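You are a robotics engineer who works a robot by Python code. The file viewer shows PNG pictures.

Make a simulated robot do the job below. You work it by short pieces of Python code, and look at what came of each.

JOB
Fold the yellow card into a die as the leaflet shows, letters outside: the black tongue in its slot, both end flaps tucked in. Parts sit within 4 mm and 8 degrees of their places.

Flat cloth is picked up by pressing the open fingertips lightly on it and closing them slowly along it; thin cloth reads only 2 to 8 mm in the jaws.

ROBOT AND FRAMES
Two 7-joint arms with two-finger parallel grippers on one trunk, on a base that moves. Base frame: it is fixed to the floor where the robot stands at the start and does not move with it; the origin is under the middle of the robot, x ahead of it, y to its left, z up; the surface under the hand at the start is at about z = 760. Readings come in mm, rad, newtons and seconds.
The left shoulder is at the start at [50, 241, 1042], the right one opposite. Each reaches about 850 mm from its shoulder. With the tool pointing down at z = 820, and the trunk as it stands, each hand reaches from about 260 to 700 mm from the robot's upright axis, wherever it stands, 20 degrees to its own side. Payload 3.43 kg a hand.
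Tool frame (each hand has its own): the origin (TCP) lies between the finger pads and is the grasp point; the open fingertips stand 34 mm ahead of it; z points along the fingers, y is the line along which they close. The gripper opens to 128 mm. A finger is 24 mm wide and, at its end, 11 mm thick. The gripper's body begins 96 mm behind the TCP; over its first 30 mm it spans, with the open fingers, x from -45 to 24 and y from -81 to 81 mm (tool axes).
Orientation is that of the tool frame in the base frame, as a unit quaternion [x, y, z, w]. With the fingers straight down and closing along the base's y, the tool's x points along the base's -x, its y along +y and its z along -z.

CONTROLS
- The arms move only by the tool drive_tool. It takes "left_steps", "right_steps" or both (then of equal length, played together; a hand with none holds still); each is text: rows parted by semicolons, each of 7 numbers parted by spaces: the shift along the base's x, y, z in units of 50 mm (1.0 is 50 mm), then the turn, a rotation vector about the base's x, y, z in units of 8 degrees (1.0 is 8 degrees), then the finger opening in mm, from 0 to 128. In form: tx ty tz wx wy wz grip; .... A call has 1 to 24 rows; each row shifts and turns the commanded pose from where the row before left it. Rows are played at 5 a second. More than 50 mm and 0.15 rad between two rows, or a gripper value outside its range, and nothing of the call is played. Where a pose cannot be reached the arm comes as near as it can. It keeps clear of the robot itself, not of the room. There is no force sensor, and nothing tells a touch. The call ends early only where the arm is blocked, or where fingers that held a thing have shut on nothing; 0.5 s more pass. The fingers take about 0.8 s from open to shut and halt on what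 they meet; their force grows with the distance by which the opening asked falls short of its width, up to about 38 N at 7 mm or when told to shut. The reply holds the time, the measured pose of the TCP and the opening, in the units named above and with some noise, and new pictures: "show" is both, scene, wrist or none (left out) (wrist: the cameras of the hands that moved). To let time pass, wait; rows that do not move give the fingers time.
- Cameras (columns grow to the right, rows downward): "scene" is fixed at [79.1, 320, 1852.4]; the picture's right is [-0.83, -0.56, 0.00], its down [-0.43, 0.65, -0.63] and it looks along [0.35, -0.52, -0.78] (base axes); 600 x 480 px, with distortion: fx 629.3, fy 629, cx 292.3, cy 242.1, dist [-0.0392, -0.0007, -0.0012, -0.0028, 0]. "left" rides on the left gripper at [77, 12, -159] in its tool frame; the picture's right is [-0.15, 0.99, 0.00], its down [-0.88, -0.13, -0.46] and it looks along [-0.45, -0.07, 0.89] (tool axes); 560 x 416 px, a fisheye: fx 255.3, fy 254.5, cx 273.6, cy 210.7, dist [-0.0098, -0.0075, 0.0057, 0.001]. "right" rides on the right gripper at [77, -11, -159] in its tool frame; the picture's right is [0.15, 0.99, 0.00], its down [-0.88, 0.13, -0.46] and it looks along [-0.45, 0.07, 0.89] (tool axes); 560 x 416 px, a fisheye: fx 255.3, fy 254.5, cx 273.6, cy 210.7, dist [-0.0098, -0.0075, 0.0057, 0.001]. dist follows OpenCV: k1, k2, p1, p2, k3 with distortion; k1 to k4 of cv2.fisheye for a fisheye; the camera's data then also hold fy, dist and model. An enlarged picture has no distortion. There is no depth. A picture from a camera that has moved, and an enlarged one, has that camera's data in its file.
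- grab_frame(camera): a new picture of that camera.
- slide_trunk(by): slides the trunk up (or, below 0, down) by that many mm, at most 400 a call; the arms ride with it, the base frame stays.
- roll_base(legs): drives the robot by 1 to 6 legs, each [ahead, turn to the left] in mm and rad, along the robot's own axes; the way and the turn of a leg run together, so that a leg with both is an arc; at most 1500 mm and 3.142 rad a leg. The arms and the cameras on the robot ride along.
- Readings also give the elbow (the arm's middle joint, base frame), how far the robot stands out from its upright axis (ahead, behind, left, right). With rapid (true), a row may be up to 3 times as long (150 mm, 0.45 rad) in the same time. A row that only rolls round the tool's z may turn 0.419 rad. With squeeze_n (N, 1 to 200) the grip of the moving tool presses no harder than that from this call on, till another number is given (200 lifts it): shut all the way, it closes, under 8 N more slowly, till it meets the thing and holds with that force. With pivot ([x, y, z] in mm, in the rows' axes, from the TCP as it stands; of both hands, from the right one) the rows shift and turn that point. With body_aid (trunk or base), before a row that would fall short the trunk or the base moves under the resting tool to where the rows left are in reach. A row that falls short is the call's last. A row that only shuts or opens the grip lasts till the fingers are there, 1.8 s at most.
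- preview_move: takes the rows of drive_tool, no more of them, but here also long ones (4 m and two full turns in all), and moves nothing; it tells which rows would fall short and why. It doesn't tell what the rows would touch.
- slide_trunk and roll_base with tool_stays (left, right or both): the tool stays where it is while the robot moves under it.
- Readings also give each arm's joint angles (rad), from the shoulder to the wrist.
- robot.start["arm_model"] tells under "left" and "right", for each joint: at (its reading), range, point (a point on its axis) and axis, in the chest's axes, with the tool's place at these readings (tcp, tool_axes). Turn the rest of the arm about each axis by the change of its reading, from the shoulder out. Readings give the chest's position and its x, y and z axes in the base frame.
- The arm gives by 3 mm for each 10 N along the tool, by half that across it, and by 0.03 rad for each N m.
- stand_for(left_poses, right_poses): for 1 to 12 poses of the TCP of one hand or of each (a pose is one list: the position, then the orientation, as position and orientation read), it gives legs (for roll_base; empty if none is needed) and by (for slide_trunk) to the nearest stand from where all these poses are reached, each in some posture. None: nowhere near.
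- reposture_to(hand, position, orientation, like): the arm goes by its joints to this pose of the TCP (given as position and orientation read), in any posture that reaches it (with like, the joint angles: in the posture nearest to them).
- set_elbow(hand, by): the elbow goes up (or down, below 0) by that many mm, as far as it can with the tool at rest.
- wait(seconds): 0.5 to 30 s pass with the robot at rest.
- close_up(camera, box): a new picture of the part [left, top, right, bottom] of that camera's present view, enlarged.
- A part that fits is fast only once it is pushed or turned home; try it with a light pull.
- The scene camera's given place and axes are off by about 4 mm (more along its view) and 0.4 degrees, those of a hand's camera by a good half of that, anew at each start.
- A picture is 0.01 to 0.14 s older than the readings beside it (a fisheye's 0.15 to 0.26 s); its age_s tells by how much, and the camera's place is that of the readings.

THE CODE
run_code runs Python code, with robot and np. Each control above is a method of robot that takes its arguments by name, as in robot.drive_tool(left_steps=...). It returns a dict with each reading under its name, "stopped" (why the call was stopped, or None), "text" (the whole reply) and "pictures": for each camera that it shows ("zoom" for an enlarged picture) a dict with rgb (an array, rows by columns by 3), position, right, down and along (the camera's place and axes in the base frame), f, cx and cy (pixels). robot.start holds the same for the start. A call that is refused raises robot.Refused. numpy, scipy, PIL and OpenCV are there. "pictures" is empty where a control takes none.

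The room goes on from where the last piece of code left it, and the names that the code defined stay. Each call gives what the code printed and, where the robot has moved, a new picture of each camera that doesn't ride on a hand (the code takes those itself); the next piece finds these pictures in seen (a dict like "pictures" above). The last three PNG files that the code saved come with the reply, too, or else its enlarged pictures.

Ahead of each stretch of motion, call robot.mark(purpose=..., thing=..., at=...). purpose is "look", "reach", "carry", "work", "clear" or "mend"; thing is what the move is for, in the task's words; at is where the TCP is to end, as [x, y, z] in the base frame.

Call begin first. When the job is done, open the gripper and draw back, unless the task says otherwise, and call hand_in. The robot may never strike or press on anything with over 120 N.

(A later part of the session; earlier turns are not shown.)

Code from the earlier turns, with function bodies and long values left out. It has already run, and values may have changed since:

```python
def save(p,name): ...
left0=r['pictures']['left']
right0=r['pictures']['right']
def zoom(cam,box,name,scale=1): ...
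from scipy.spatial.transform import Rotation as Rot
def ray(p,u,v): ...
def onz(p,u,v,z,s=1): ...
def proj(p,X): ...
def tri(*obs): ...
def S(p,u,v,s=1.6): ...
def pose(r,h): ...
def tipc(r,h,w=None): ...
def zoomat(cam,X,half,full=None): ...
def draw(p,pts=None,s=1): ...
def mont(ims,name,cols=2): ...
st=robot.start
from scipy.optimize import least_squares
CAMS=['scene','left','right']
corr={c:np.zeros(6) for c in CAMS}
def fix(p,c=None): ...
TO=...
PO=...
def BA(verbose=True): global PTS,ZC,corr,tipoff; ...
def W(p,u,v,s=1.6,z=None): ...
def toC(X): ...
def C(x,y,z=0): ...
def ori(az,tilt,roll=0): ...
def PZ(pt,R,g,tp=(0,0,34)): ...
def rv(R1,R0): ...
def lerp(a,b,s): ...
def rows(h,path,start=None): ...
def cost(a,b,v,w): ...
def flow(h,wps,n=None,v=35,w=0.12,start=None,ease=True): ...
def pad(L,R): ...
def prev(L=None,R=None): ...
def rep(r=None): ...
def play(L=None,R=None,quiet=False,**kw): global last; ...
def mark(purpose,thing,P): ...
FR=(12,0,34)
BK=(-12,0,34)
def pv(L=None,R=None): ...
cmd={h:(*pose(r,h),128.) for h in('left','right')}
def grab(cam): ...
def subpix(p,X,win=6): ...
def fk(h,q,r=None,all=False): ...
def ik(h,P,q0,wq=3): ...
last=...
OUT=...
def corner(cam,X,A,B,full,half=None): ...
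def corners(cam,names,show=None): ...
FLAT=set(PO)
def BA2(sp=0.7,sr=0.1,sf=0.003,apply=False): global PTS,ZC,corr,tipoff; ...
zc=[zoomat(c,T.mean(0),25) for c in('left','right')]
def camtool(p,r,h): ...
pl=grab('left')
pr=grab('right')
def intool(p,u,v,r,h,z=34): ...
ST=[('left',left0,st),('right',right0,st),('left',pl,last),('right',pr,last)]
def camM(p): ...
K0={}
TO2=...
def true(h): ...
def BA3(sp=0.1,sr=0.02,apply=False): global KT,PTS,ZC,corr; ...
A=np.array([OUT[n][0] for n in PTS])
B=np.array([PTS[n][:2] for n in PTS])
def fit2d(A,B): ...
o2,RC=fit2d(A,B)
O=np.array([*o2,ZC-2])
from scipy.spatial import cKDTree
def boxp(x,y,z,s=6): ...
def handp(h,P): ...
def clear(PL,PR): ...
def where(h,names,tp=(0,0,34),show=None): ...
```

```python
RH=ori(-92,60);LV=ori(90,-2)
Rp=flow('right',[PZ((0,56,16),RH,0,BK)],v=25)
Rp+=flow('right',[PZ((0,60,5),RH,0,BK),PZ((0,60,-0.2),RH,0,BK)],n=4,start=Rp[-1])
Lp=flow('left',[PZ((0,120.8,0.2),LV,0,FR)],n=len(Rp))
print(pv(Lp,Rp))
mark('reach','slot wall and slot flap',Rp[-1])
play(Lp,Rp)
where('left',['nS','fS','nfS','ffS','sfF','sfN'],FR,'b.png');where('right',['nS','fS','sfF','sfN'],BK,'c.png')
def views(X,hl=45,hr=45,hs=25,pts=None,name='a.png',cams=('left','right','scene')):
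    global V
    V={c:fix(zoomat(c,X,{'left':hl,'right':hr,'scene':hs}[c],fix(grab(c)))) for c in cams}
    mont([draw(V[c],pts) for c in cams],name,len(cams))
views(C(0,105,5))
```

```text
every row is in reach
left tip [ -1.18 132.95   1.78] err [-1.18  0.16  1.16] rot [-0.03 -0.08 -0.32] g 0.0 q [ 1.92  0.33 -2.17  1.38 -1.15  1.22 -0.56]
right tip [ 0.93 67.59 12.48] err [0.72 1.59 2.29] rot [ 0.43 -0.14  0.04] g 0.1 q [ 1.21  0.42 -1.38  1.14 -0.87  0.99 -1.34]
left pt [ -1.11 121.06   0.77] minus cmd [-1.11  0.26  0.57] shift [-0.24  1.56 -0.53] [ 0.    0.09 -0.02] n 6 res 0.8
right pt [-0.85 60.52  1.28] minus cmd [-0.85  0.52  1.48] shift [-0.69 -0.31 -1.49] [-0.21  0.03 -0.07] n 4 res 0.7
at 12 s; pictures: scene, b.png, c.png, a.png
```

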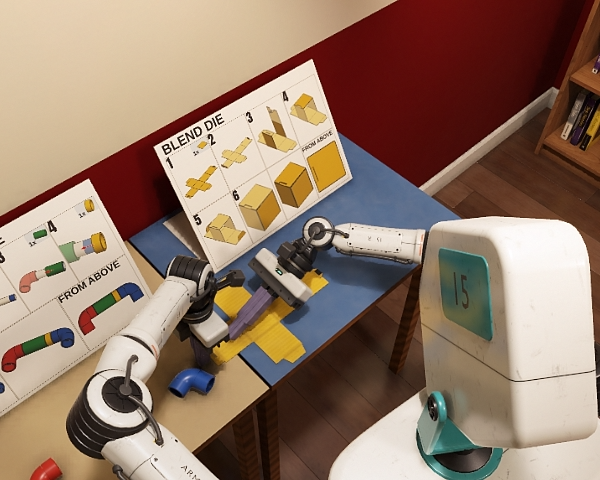

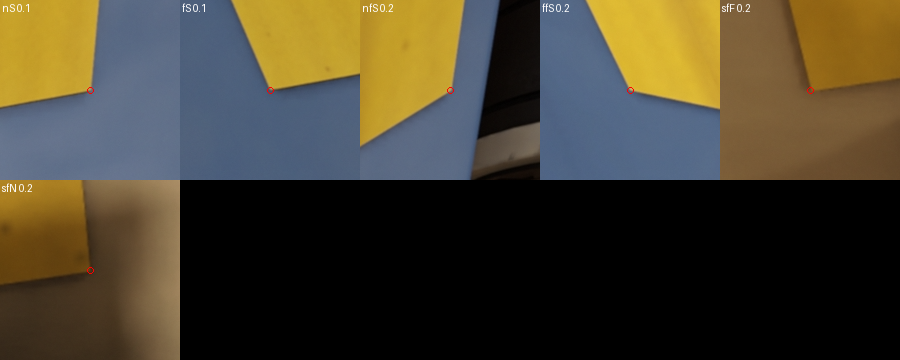

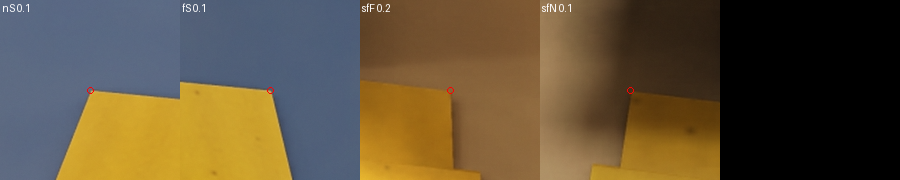

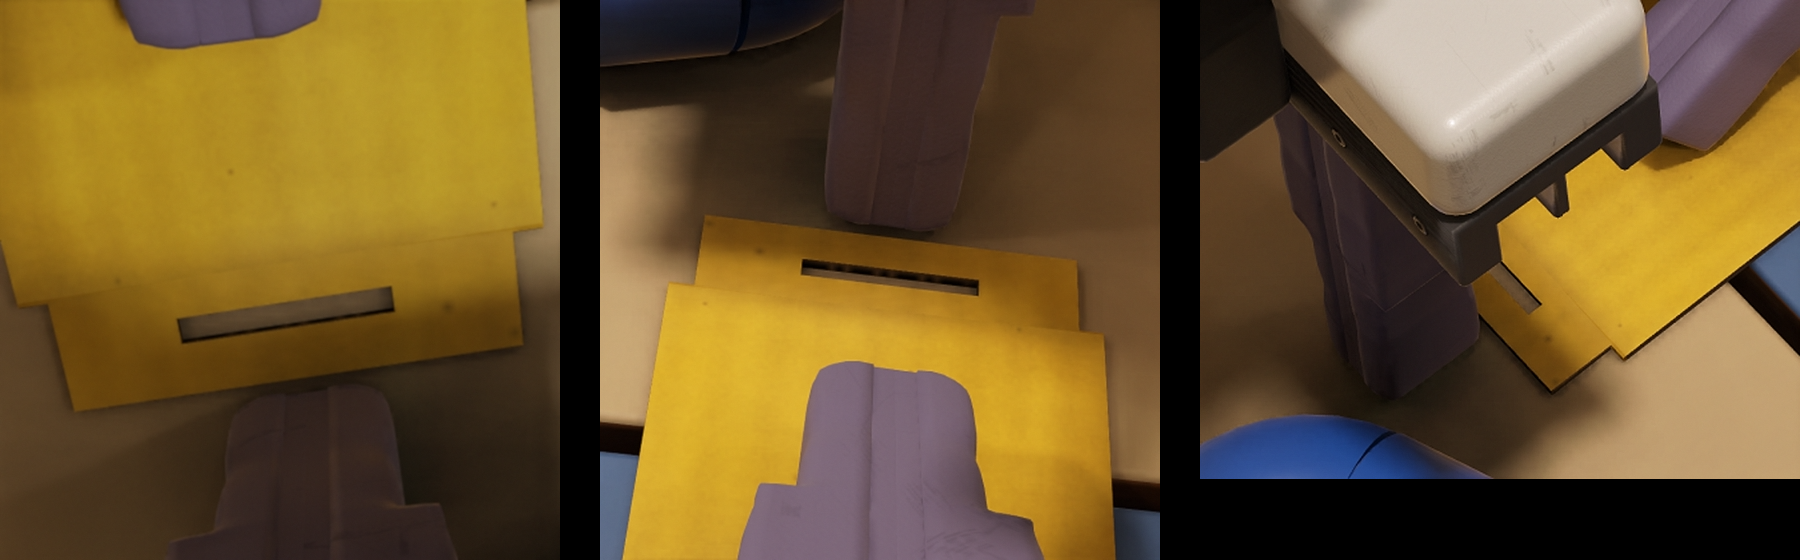

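```python
def T3(l=None,r=None,s=None,w=600):
    ob=[]
    if l:ob.append((V['left'],*l))
    if r:ob.append((V['right'],r[0]-w,r[1]))
    if s:ob.append((V['scene'],s[0]-2*w,s[1]))
    X,e=tri(*ob);print(toC(X),np.array(e));return toC(X)
T3((74,410),(1077,261));T3((522,345),(705,215));T3((306,391),(896,226));T3((178,319),(978,295));T3((392,286),(801,275))
views(C(0,119,2),18,18,25)
```

```text
[ 30.18 114.37   8.99] [0.16 0.16]
[-29.84 114.74   8.58] [0.14 0.14]
[ -0.23 116.08  10.05] [0.71 0.71]
[ 14.04 104.32   8.79] [0.12 0.12]
[-13.9  104.39   8.4 ] [0.04 0.04]
at 12 s; pictures: a.png
```

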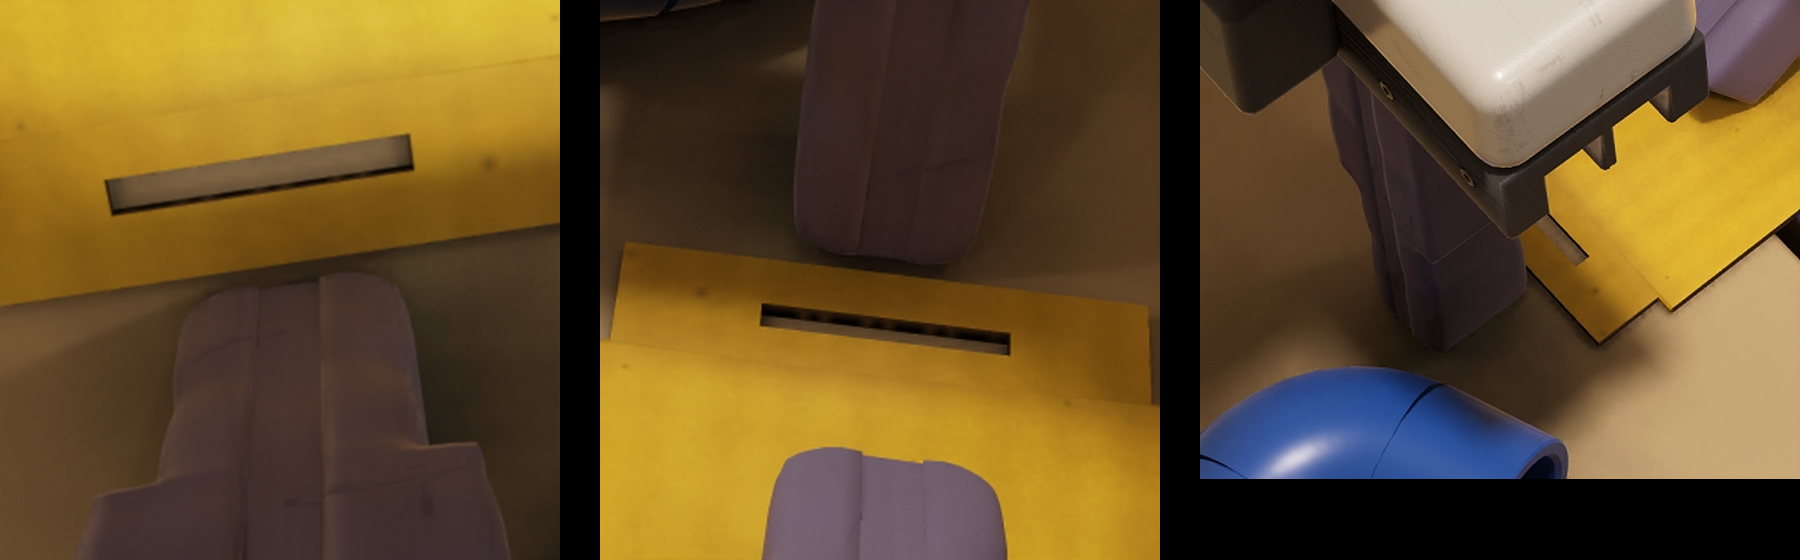

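```python
eL=np.array([-1.1,0.26,0.57])
def arcp(hy,sg,r,th,n=-0.8):
    t=np.radians(th);return np.array([0,hy+sg*(r*np.cos(t)-n*np.sin(t)),1+r*np.sin(t)+n*np.cos(t)])
pts=[np.array([0,119.8,0.1]),np.array([0,118.4,0.1]),arcp(103,1,14.2,0),arcp(103,1,14.2,0)]+[arcp(103,1,14.2,t) for t in(5,12,21,31,42,53,62,68)]
Lp=[PZ(p-eL*[0,1,1],LV,0,FR) for p in pts]
mark('work','slot flap',Lp[-1])
play(Lp)
views(C(0,105,5),45,45,25)
```

```text
left tip [  0.35 120.04  15.28] err [ 0.35 -0.75  1.56] rot [-0.03 -0.08 -0.32] g 0.0 q [ 1.93  0.29 -2.15  1.35 -1.13  1.25 -0.56]
right tip [ 0.91 67.69 12.38] err [0.7  1.69 2.19] rot [ 0.43 -0.14  0.04] g 0.1 q [ 1.21  0.42 -1.38  1.15 -0.87  0.99 -1.34]
at 15 s; pictures: scene, a.png
```

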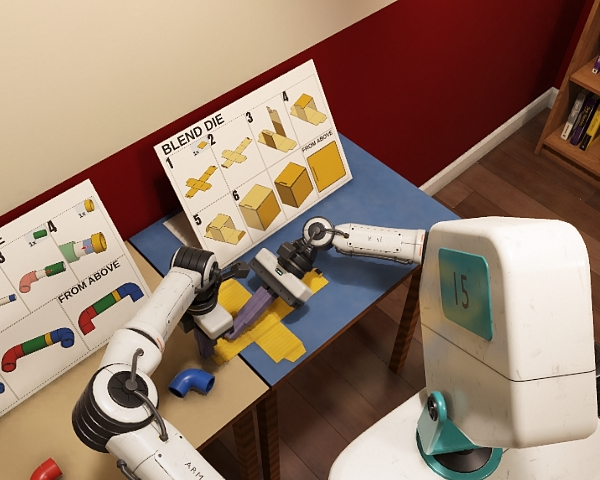

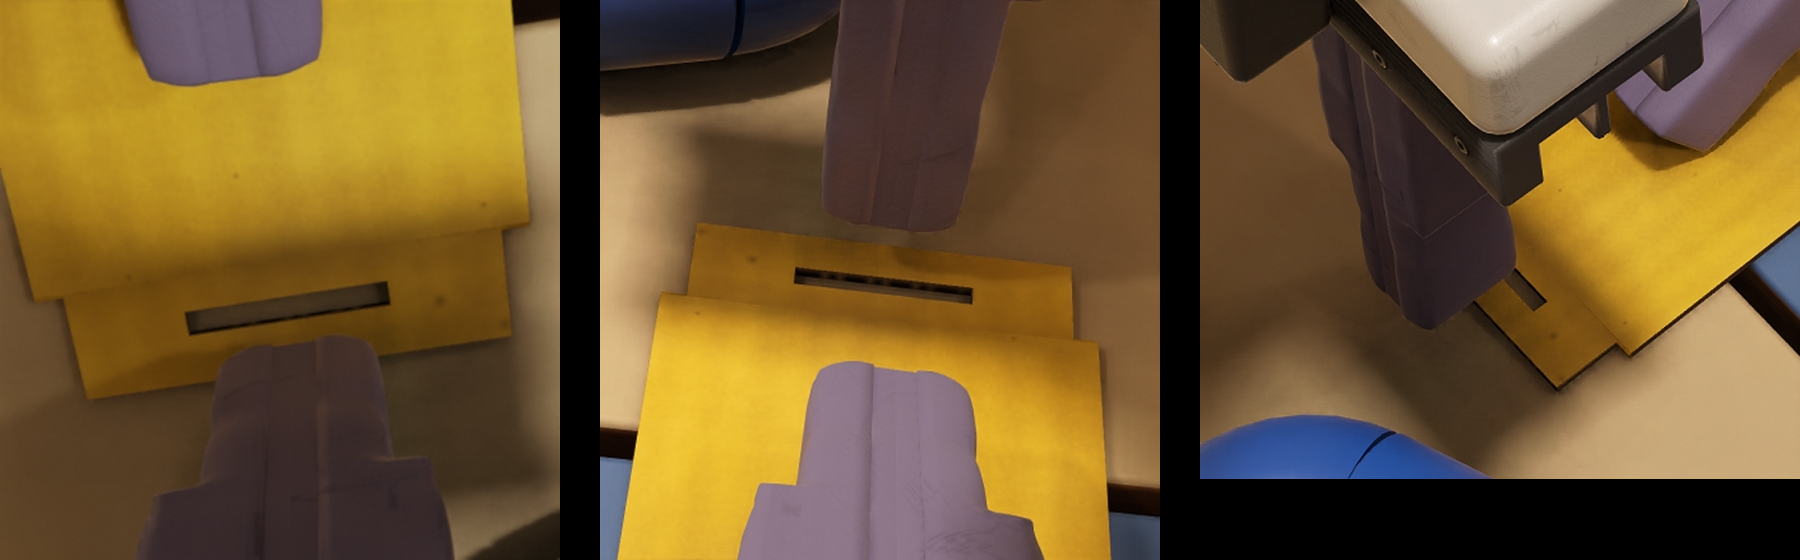

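```python
def relocate(names,show=None,apply=True):
    global O,RC
    o=corners('scene',names,show);A=np.array([OUT[n][0] for n in o]);B=np.array([onz(fix(p),u,v,O[2]+2)[:2] for p,u,v in o.values()])
    o2,R=fit2d(A,B);print('card moved',toC([*o2,O[2]]),np.degrees(rv(R,RC))[2].round(2),'res',np.abs(A@R[:2,:2].T+o2-B).max().round(2),list(o))
    if apply: O=np.array([*o2,O[2]]);RC=R
relocate(['nS','nfK','nfS','sfN'],'b.png')
where('left',['nS','fS','nfS','ffS','sfF','sfN'],FR);where('right',['nS','fS','sfF','sfN'],BK)
Lp=flow('left',[PZ((0,120.5,8),LV,0,FR),PZ((0,120.5,-2),LV,0,FR)],n=6)
c=cmd['right'];Rp=flow('right',[(c[0]-[0,0,4],c[1],0)],n=4)
mark('mend','slot flap',Lp[-1])
play(Lp,Rp)
where('left',['nS','fS','nfS','ffS','sfF','sfN'],FR);where('right',['nS','fS','sfF','sfN'],BK)
views(C(0,105,5),45,45,25)
```

```text
card moved [ 0.01 -1.26  0.  ] 0.09 res 0.2 ['nS', 'nfK', 'nfS', 'sfN']
left pt [ -0.84 110.83  12.41] minus cmd [-1.01  0.78 -0.89] shift [ 0.05  1.84 -2.08] [-0.1   0.03 -0.08] n 6 res 1.2
right pt [-0.01 62.47  1.09] minus cmd [-0.1   1.22  1.29] shift [-0.18  0.19 -1.75] [-0.19  0.06 -0.2 ] n 4 res 0.9
left tip [ -0.2  132.5    0.47] err [-0.22  0.01  2.06] rot [-0.12 -0.01 -0.32] g 0.0 q [ 1.91  0.32 -2.16  1.38 -1.15  1.23 -0.56]
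right tip [ 0.62 69.22 12.41] err [0.31 1.97 6.22] rot [ 1.06 -0.26  0.01] g 0.1 q [ 1.2   0.42 -1.38  1.14 -0.86  0.99 -1.35]
left pt [ -1.36 120.37  -0.75] minus cmd [-1.36 -0.13  1.25] shift [-0.34  0.93 -1.48] [-0.02  0.02 -0.12] n 6 res 0.9
right pt [-0.27 62.87  0.95] minus cmd [-0.36  1.62  5.15] shift [ 0.93  1.27 -2.85] [-0.17  0.04 -0.13] n 4 res 0.6
at 16 s; pictures: scene, b.png, a.png
```

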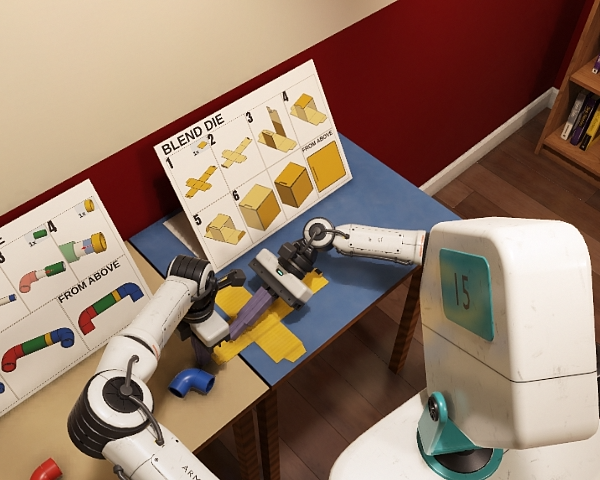

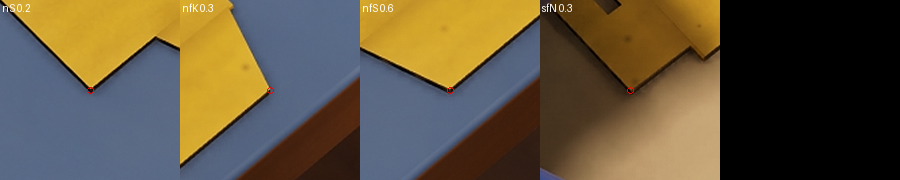

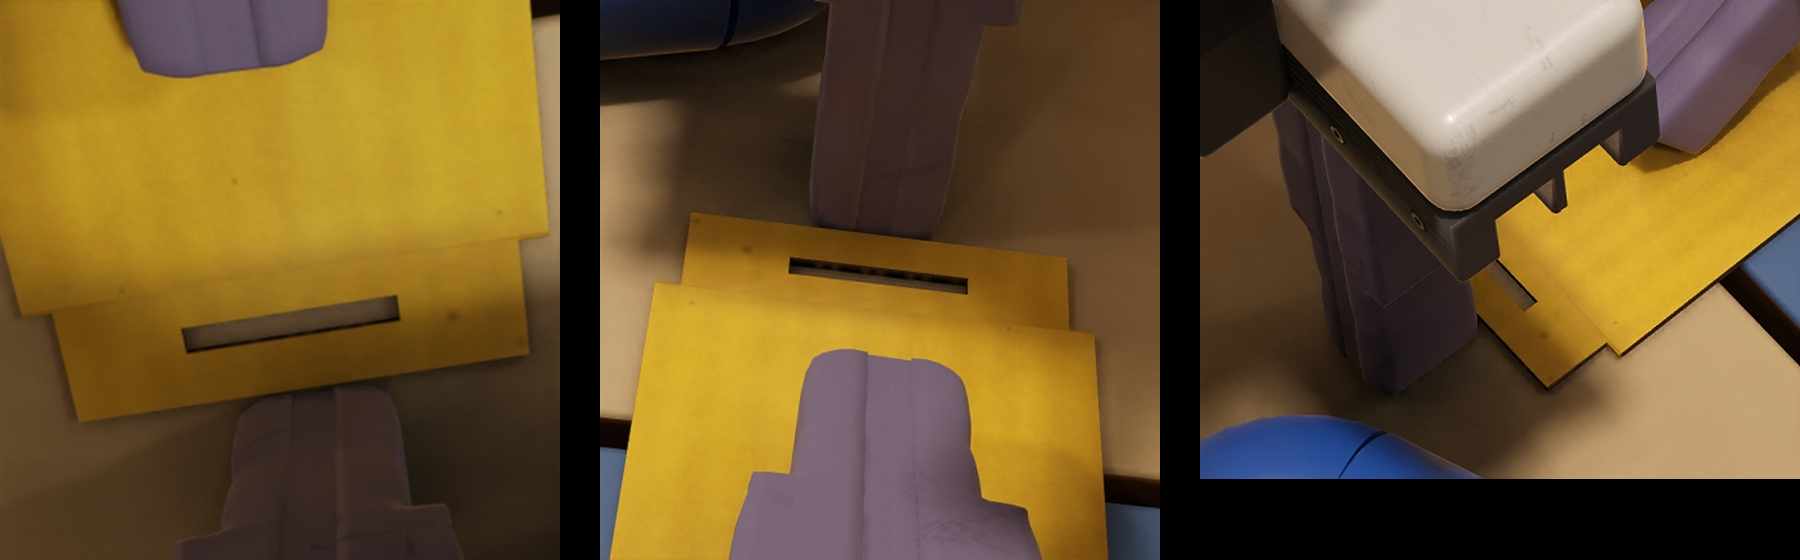

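```python
eL=np.array([0,0.2,1.2])
pts=[np.array([0,118.6,-0.4]),arcp(103,1,14.2,0)-[0,0,.5],arcp(103,1,13.6,0)-[0,0,.4]]+[arcp(103,1,13.6,t) for t in(4,10,17,24,30)]
Lp=[PZ(p-eL,LV,0,FR) for p in pts]
mark('work','slot flap',Lp[-1])
play(Lp)
views(C(0,105,5),45,45,25)
```

```text
left tip [ -0.12 126.09   8.28] err [-0.14 -0.88  1.95] rot [-0.05  0.08 -0.24] g 0.0 q [ 1.92  0.31 -2.15  1.36 -1.14  1.24 -0.56]
right tip [ 0.74 69.28 12.32] err [0.43 2.03 6.13] rot [ 1.09 -0.22  0.14] g 0.1 q [ 1.2   0.42 -1.38  1.14 -0.86  0.99 -1.35]
at 18 s; pictures: scene, a.png
```

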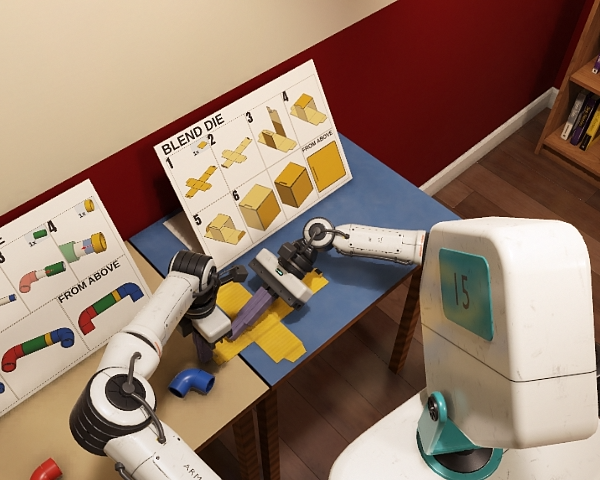

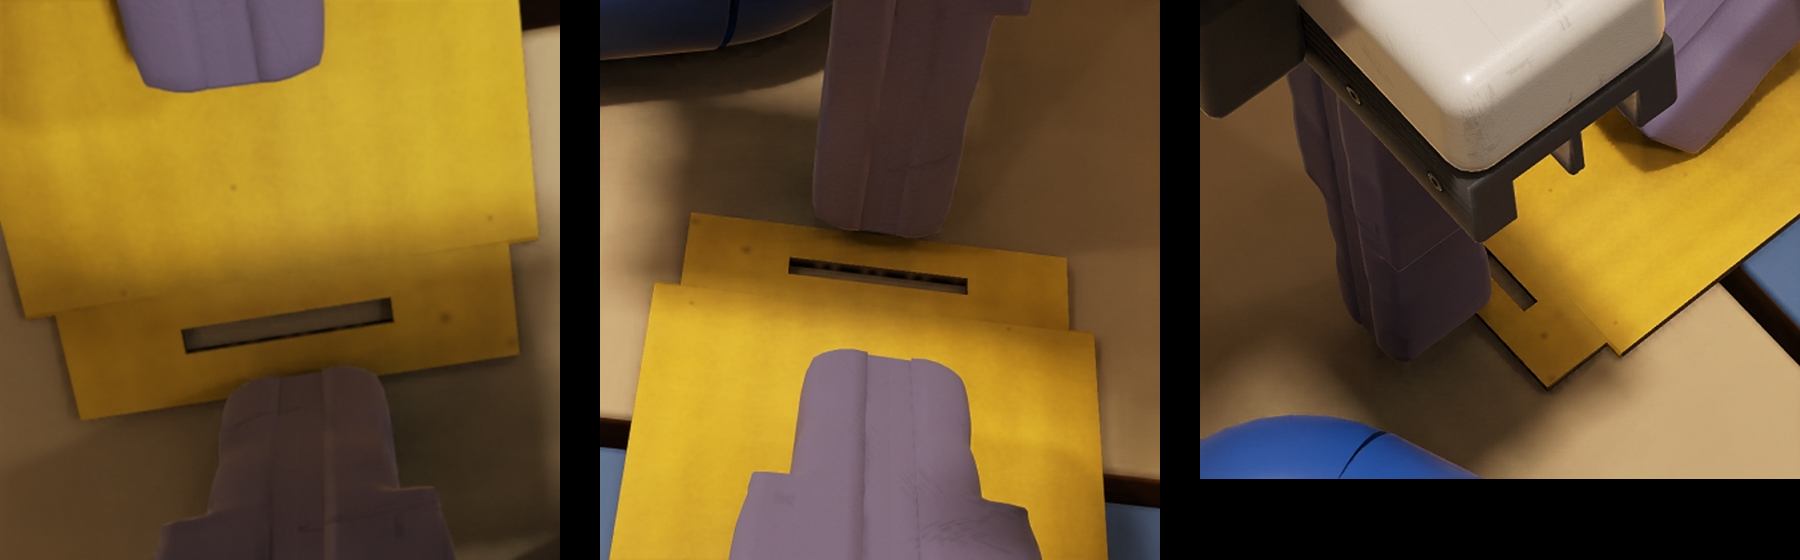

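```python
LV=ori(90,0)
Lp=flow('left',[PZ((0.8,111.5,6),LV,71,FR)],n=3)
Lp=[(p,R,71.) for p,R,g in Lp]+[Lp[-1]]*2
Lp+=flow('left',[PZ((0.8,111.5,-1.5),LV,71,FR)],n=3,start=Lp[-1])
mark('mend','slot flap',Lp[-1])
play(Lp)
play([(cmd['left'][0],LV,0.)],squeeze_n=7)
where('left',['nS','fS','nfS','ffS'],FR)
views(C(0,105,5),60,45,25)
```

```text
left tip [  1.01 123.19   1.66] err [ 0.21 -0.31  3.16] rot [-0.07 -0.09 -0.09] g 71.3 q [ 1.91  0.32 -2.16  1.37 -1.13  1.2  -0.57]
right tip [ 0.72 69.25 12.41] err [0.41 2.   6.22] rot [ 1.06 -0.26  0.01] g 0.1 q [ 1.2   0.42 -1.38  1.14 -0.86  0.99 -1.35]
left tip [  0.69 122.8    1.66] err [-0.11 -0.7   3.16] rot [-0.07 -0.09 -0.09] g 61.4 q [ 1.91  0.32 -2.16  1.37 -1.13  1.2  -0.57]
right tip [ 0.71 69.38 12.32] err [0.41 2.13 6.13] rot [ 1.09 -0.22  0.14] g 0.1 q [ 1.2   0.42 -1.38  1.14 -0.86  0.99 -1.35]
left pt [ -0.07 111.29  -0.34] minus cmd [-0.87 -0.21  1.16] shift [-1.66  1.15 -2.14] [0.01 0.02 0.02] n 4 res 0.8
at 22 s; pictures: scene, a.png
```

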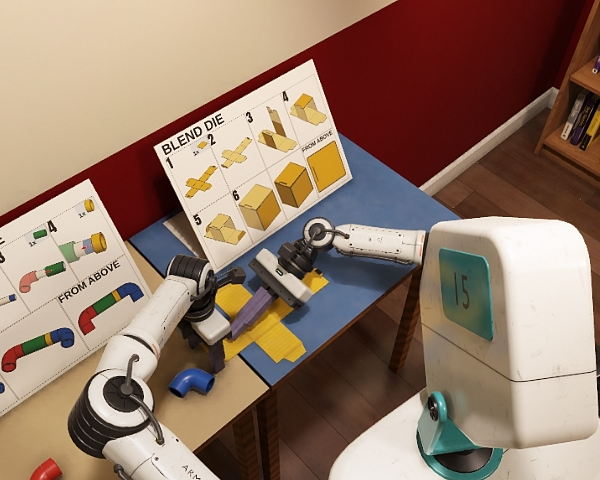

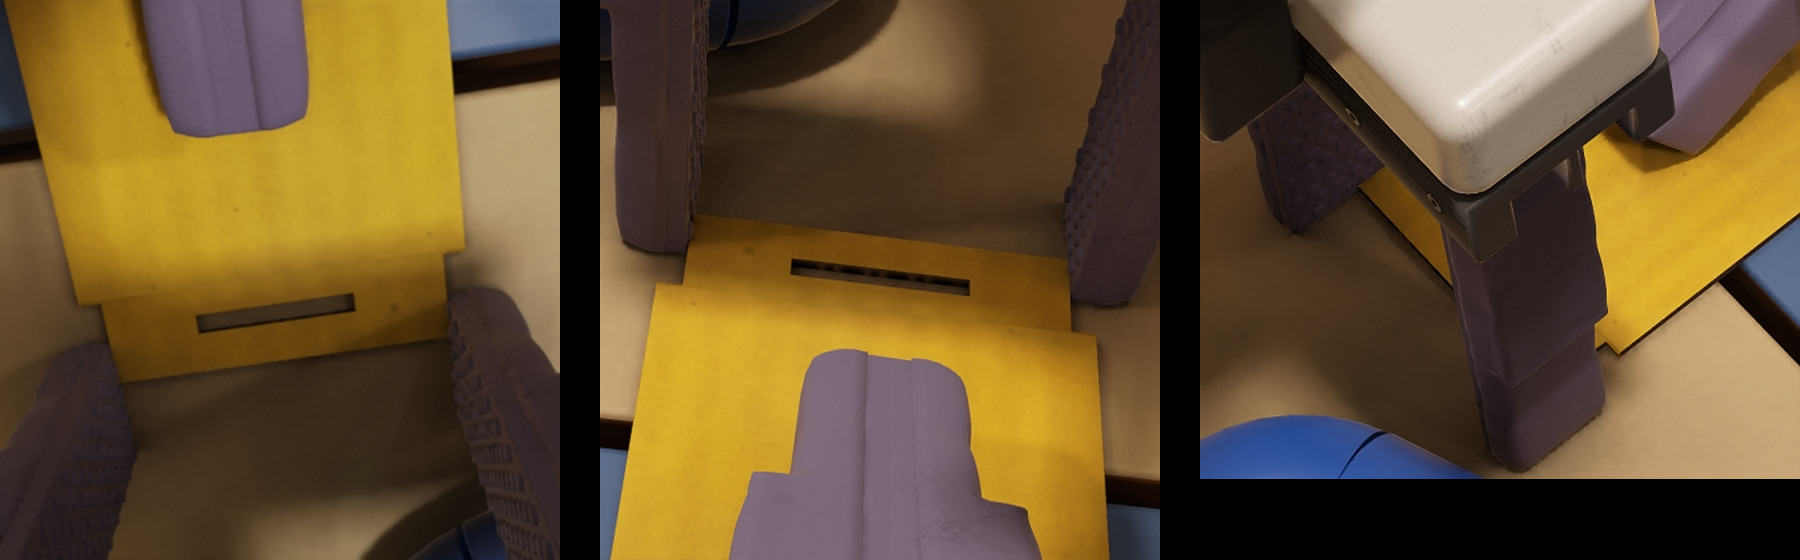

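```python
GP=(5,0,33)
eL=np.array([-0.8,0,0.6])
Lp=[PZ(arcp(103,1,r,t,0)-eL,LV,0,GP) for t,r in[(0,15.4),(4,15.2),(10,15),(18,14.8),(28,14.5),(38,14.1),(48,13.7),(55,13.4)]]
mark('work','slot flap',Lp[-1])
play(Lp)
views(C(0,105,5),60,45,25)
```

```text
STOPPED t: 24.3
left_position: [535.7, -91.8, 805.6]
left_orientation: [-0.617, 0.787, -0.002, 0.002]
left_gripper_width: 44.3
left_joint angles: [1.927, 0.304, -2.147, 1.363, -1.119, 1.216, -0.56]
left_elbow: [430.6, 173.1, 1136.4]
right_position: [517.3, -163.9, 787.8]
right_orientation: [0.686, 0.52, 0.407, -0.305]
right_gripper_width: 0.1
right_joint angles: [1.201, 0.421, -1.375, 1.147, -0.862, 0.986, -1.349]
right_elbow: [172.7, -440.7, 940.7]
left joints allow a turn about the tool's z of: [2.443, -3.665]
trunk travel left (down, up): [-213.0, 188.0]
robot x, y, heading: [0.7, 1.9, -0.376]
stands out: [619.0, 280.0, 391.0, 419.0]
chest position: [-1.2, -1.2, 1042.0]
chest axes: [[0.9311, -0.3649, 0.0002], [0.3649, 0.9311, 0.0], [-0.0002, 0.0001, 1.0]]
stopped in row 8 (left hand): the held thing left the tool; the commanded pose is now the measured one
left tip [  0.54 113.94  12.76] err [-0.26 -1.74  2.38] rot [ 0.04 -0.32 -0.09] g 44.3 q [ 1.93  0.3  -2.15  1.36 -1.12  1.22 -0.56]
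right tip [ 0.75 69.27 12.55] err [0.44 2.02 6.36] rot [ 1.14 -0.32 -0.02] g 0.1 q [ 1.2   0.42 -1.38  1.15 -0.86  0.99 -1.35]
Traceback (most recent call last):
  File "code29", line 5, in <module>
    play(Lp)
    ~~~~^^^^
  File "code9", line 55, in play
    if r['stopped']: print('STOPPED',r['text']);rep();raise RuntimeError('stopped')
                                                      ^^^^^^^^^^^^^^^^^^^^^^^^^^^^^
RuntimeError: stopped
at 24 s; pictures: scene
```

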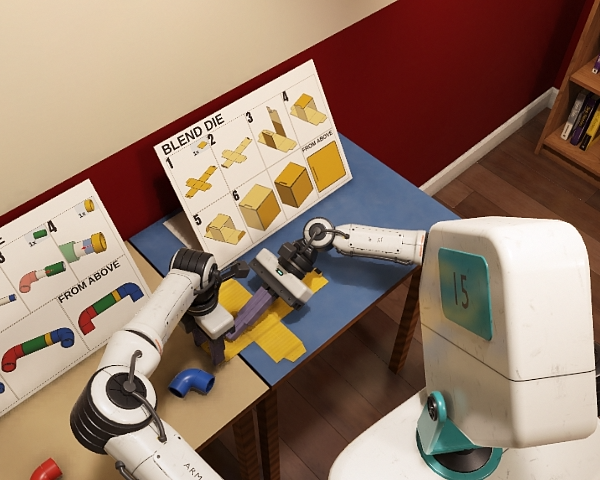

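```python
views(C(0,105,5),60,45,25)
```

```text
at 27 s; pictures: a.png
```

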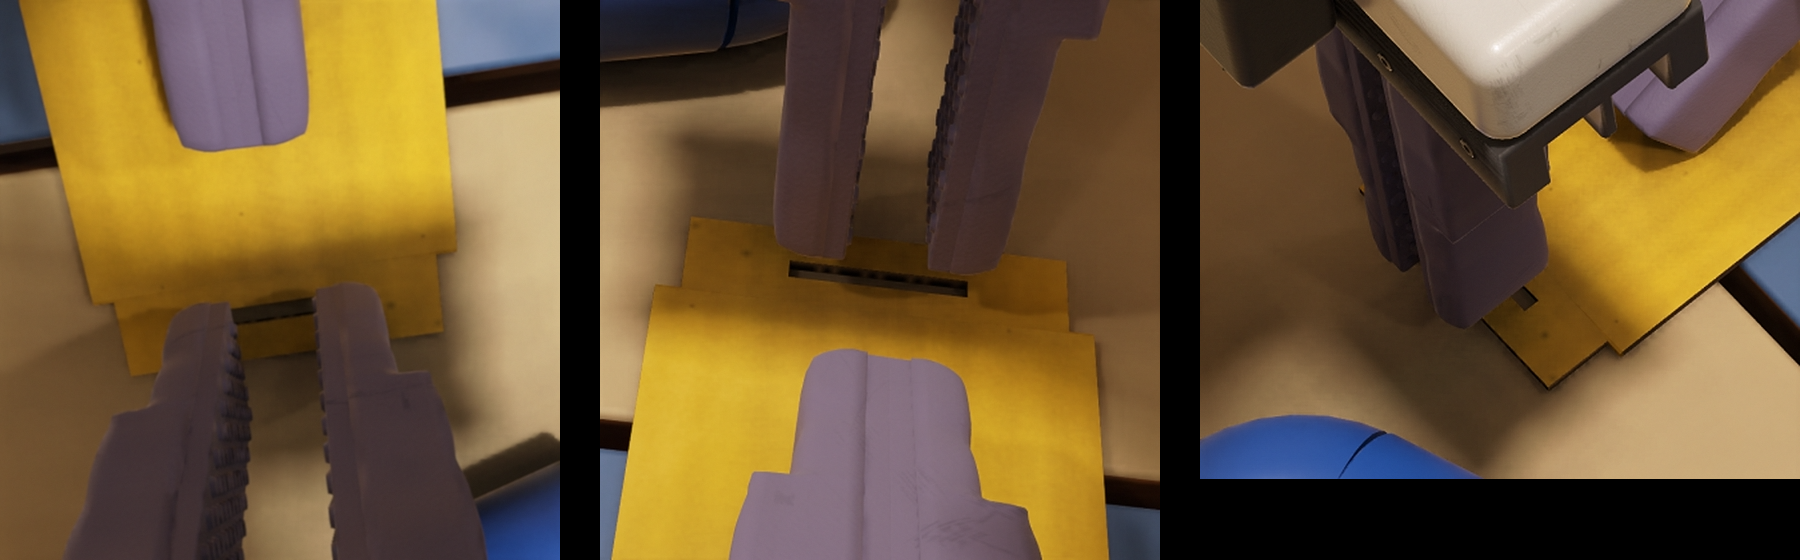

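```python
relocate(['nS','nfK','nfS','sfN'])
t,R=true('left');cmd['left']=(t,R,0.)
e=where('left',['nS','fS','nfS','ffS','sfF','sfN'],FR);cmd['left']=(t+RC@e,R,0.);print(np.degrees(rv(R,LV))@RC)
where('right',['nS','fS','sfF','sfN'],BK)
Lp=flow('left',[PZ((0.3,108,6),LV,71,FR)],n=3)
Lp=[(p,R,71.) for p,R,g in Lp]
Lp+=flow('left',[PZ((0.3,108,-3.5),LV,71,FR)],n=4,start=Lp[-1])
c=cmd['right'];Rp=flow('right',[(c[0]-[0,0,2],c[1],0)],n=4)
mark('mend','slot flap',Lp[-1])
play(Lp,Rp,squeeze_n=15)
where('left',['nS','fS','nfS','ffS'],FR);where('right',['nS','fS'],BK)
views(C(0,105,5),60,45,25)
views(C(-33,110,1),15,15,15,name='b.png')
```

```text
card moved [ 0.64 -0.06  0.  ] 0.31 res 0.32 ['nS', 'nfK', 'nfS', 'sfN']
left pt [  0.11 103.25  10.65] minus cmd [-0.68  1.58 -2.33] shift [-0.57  1.59 -2.32] [-0.01  0.01  0.08] n 6 res 1.0
[ 0.04 -0.34 -0.05]
right pt [-0.44 63.11  1.29] minus cmd [-0.22  1.79  5.49] shift [ 1.08  0.85 -3.12] [-0.   -0.01 -0.  ] n 2 res 0.0
left tip [  2.61 119.05   1.96] err [ 2.25 -0.95  5.46] rot [-0.    0.   -0.09] g 71.3 q [ 1.9   0.31 -2.15  1.36 -1.13  1.2  -0.57]
right tip [ 1.07 69.39 12.53] err [1.04 2.08 8.34] rot [ 1.29 -0.45 -0.09] g 0.1 q [ 1.2   0.42 -1.37  1.14 -0.86  0.99 -1.36]
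left pt [  1.14 107.69  -0.41] minus cmd [ 0.84 -0.31  3.09] shift [ 0.3   1.08 -1.34] [ 0.01 -0.01  0.05] n 4 res 0.5
right pt [ 0.16 63.35  1.13] minus cmd [0.38 2.03 7.33] shift [-0.15  1.15 -1.76] [ 0.   -0.03  0.07] n 2 res 0.1
at 29 s; pictures: scene, a.png, b.png
```

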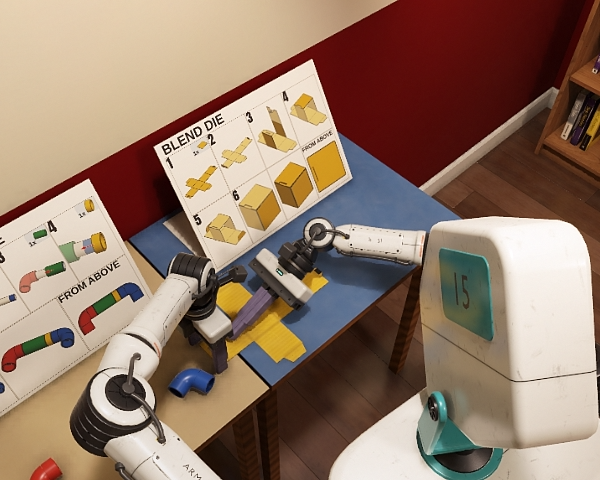

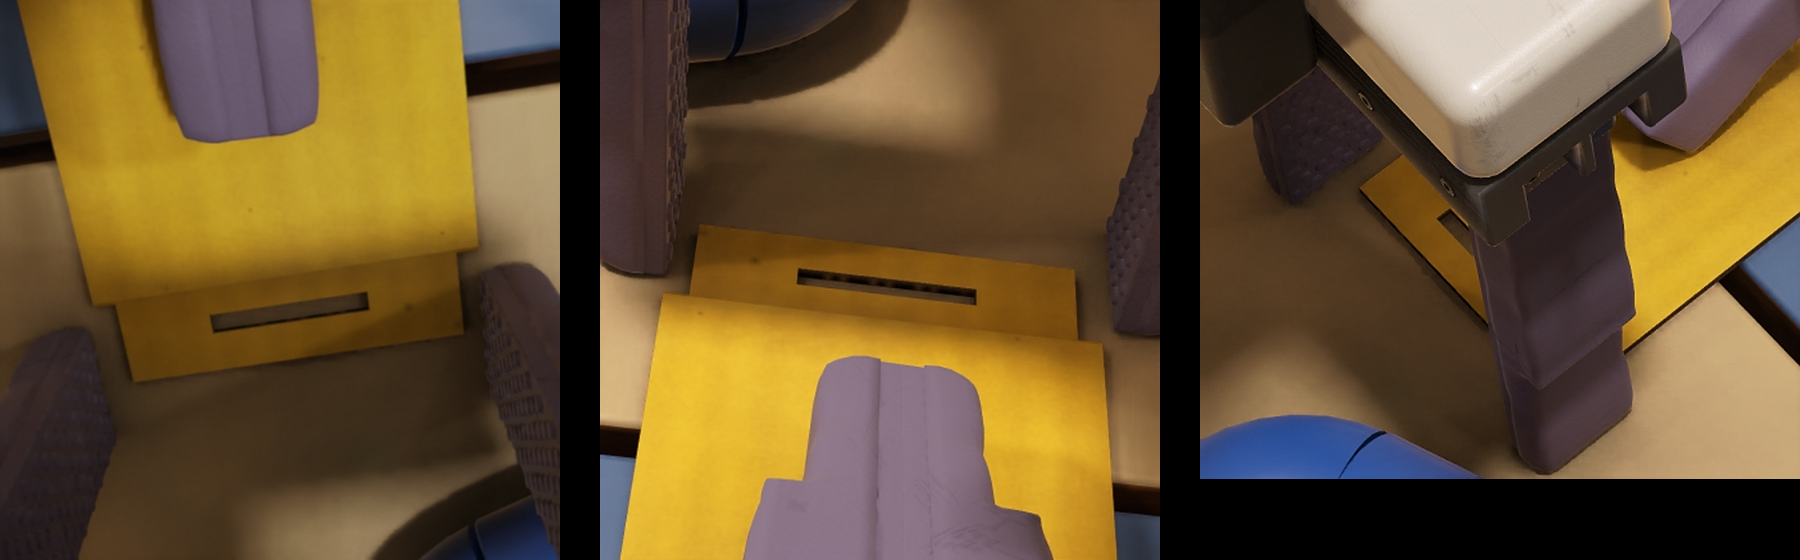

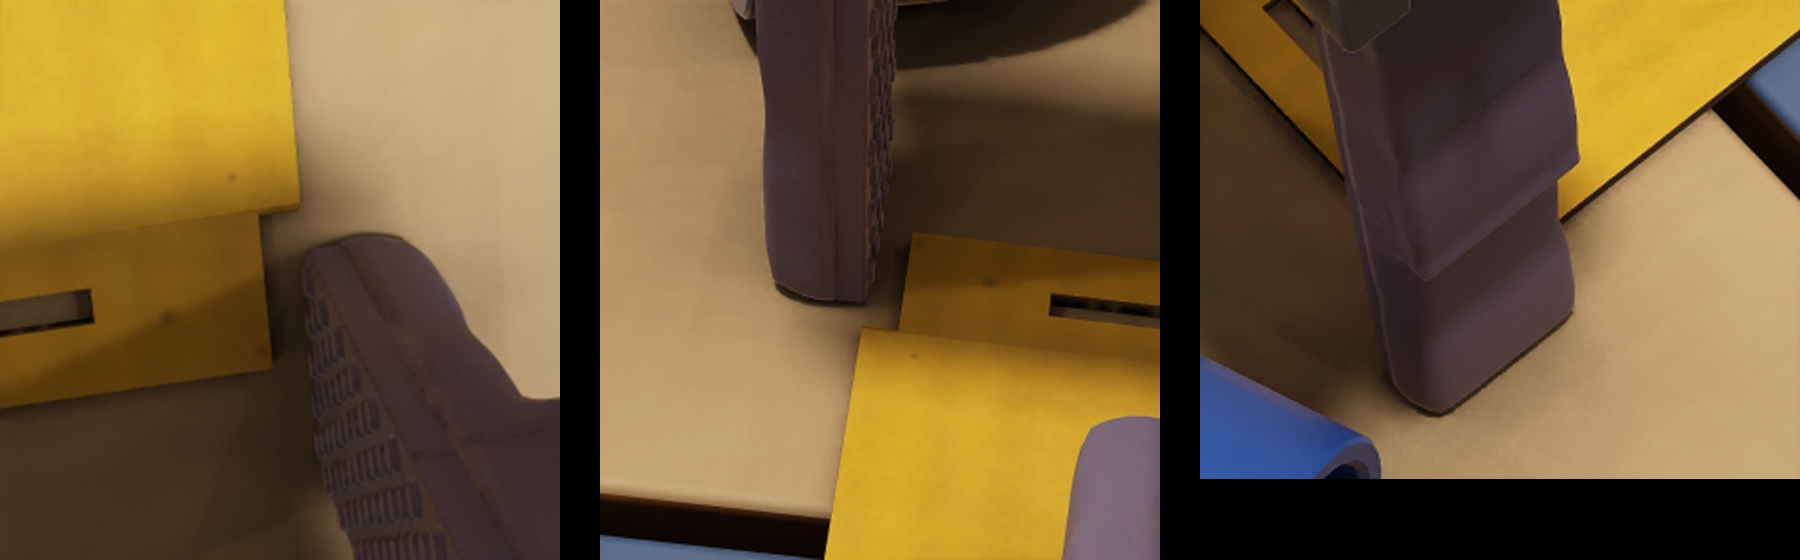

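```python
play([PZ((0,108,-2.2),LV,0,FR)],squeeze_n=18)
GP=(1.5,0,33.2)
eL=np.array([0,-0.3,0.9])
Lp=[PZ(arcp(103,1,r,t,0)-eL,LV,0,GP) for t,r in[(0,15.5),(5,15.4),(12,15.2),(18,15.1)]]
mark('work','slot flap',Lp[-1])
try: play(Lp)
finally:
    views(C(0,105,5),60,45,25)
    views(C(-33,110,1),15,15,15,name='b.png')
```

```text
left tip [  1.18 118.6    0.96] err [ 1.11 -1.4   3.16] rot [0.   0.   0.08] g 61.6 q [ 1.9   0.31 -2.15  1.36 -1.13  1.2  -0.56]
right tip [ 0.95 69.46 12.43] err [0.92 2.15 8.24] rot [ 1.29 -0.45 -0.09] g 0.1 q [ 1.2   0.42 -1.37  1.14 -0.86  0.99 -1.36]
left tip [  0.98 119.88   4.06] err [0.97 0.72 0.09] rot [ 0.18 -0.14  0.08] g 61.2 q [ 1.91  0.31 -2.15  1.37 -1.13  1.21 -0.56]
right tip [ 1.43 68.82 15.05] err [ 1.39  1.5  10.86] rot [ 1.51 -0.43 -0.1 ] g 0.1 q [ 1.2   0.42 -1.37  1.14 -0.86  0.99 -1.36]
at 31 s; pictures: scene, a.png, b.png
```

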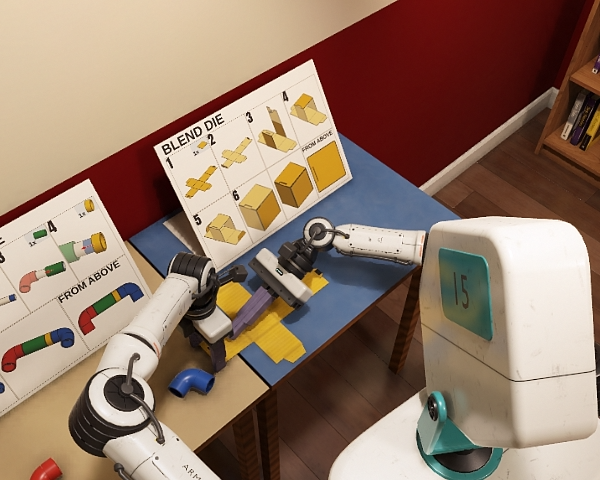

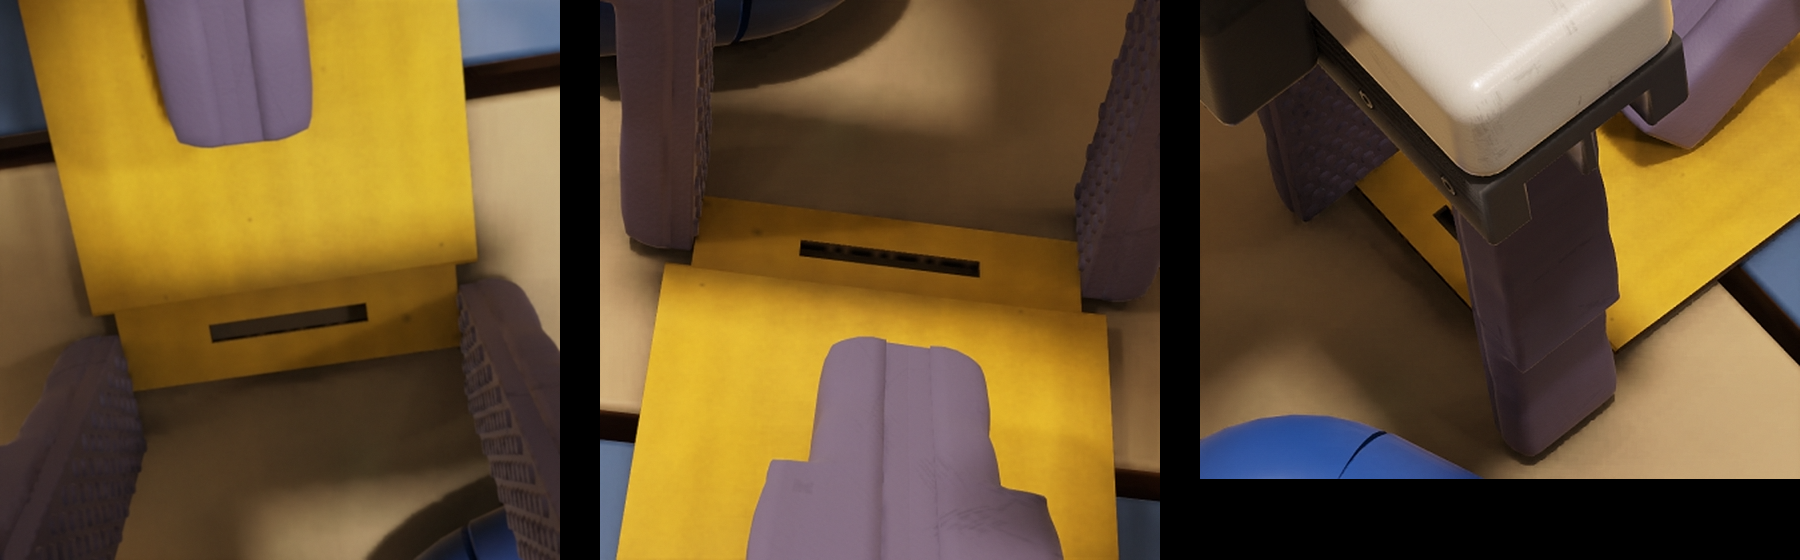

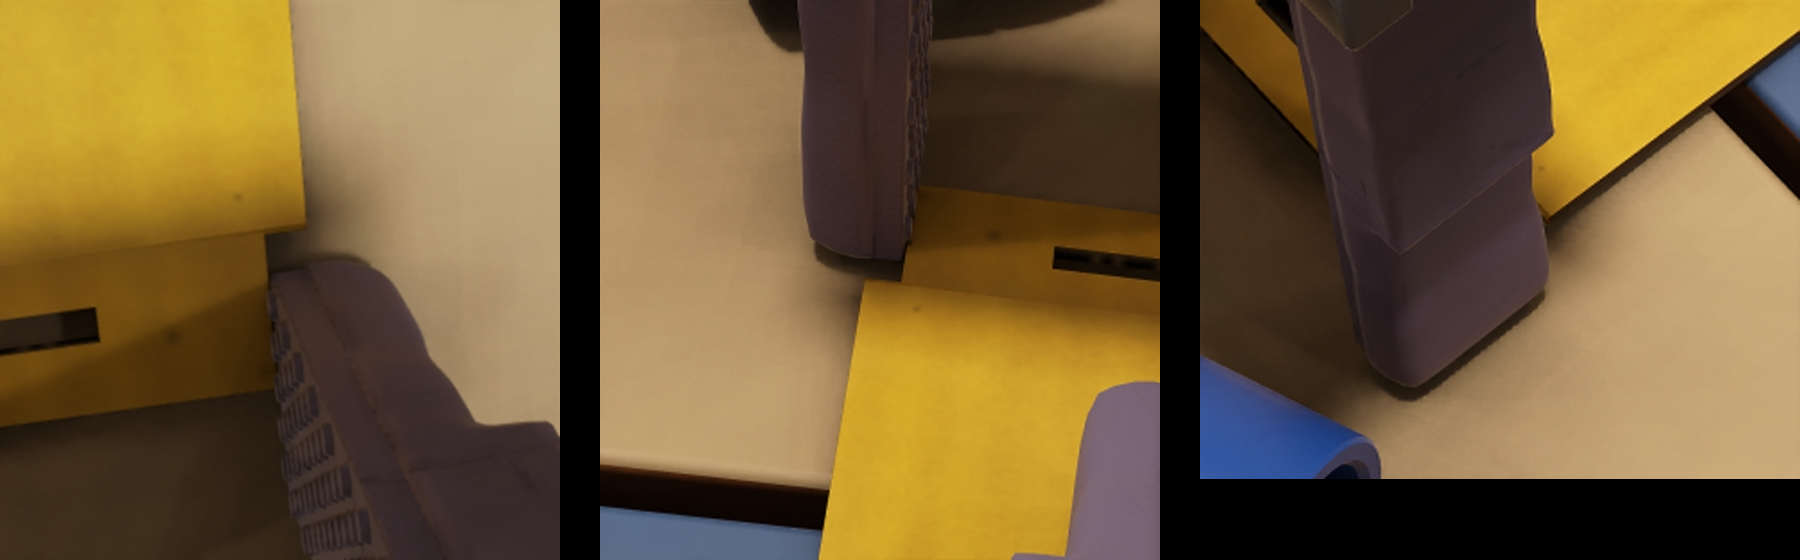

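```python
oS=corners('scene',['nS','nfK','nfS','ffS','ffK','lidF'],'c.png');oL=corners('left',['nS','fS','nfS','ffS','nfK','ffK']);oR=corners('right',['nS','fS'])
for n in OUT: print(n,np.array(OUT[n][0]),[toC(onz(fix(o[n][0]),*o[n][1:],O[2]+2))[:2]-OUT[n][0] if n in o else None for o in(oS,oL,oR)])
def dev(h,tp=(0,0,34)):
    t,R=true(h);tp=np.array(tp,float);print(h,'cam-pt',toC(t+R@tp),'dev',(t+R@tp-cmd[h][0]-cmd[h][1]@tp)@RC,'rot',np.degrees(rv(R,cmd[h][1]))@RC)
dev('left',FR);dev('right',BK)
mont([draw(zoomat('scene',C(-45,50,0),25),None,1.5),draw(zoomat('scene',C(-85,0,0),25),None,1.5)],'a.png')
```

```text
lidF [  35.07 -175.39] [None, None, None]
lidN [ -35.04 -175.35] [None, None, None]
nS [-102.73   33.53] [array([-0.74,  1.82]), array([-2.14,  0.21]), array([-1.74,  3.98])]
fS [102.69  33.52] [None, array([ 0.77, -0.89]), array([2.77, 3.31])]
nfK [-122.85  -25.87] [array([-1.18,  1.74]), array([-2.84, -0.76]), None]
ffK [122.82 -25.83] [None, array([ 0.72, -1.89]), None]
nfS [-122.89    8.98] [array([-0.89,  1.43]), array([-2.54, -0.27]), None]
ffS [122.77   9.05] [None, array([ 0.78, -1.52]), None]
sfF [ 31.07 118.51] [None, None, None]
sfN [-30.9  118.44] [None, None, None]
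left cam-pt [ -0.37 107.44   4.25] dev [-0.31  0.28  0.29] rot [0.18 0.09 0.13]
right cam-pt [ 1.27 64.02  5.65] dev [ 1.48  2.7  11.85] rot [ 1.59 -0.54 -0.03]
at 31 s; pictures: c.png, a.png
```

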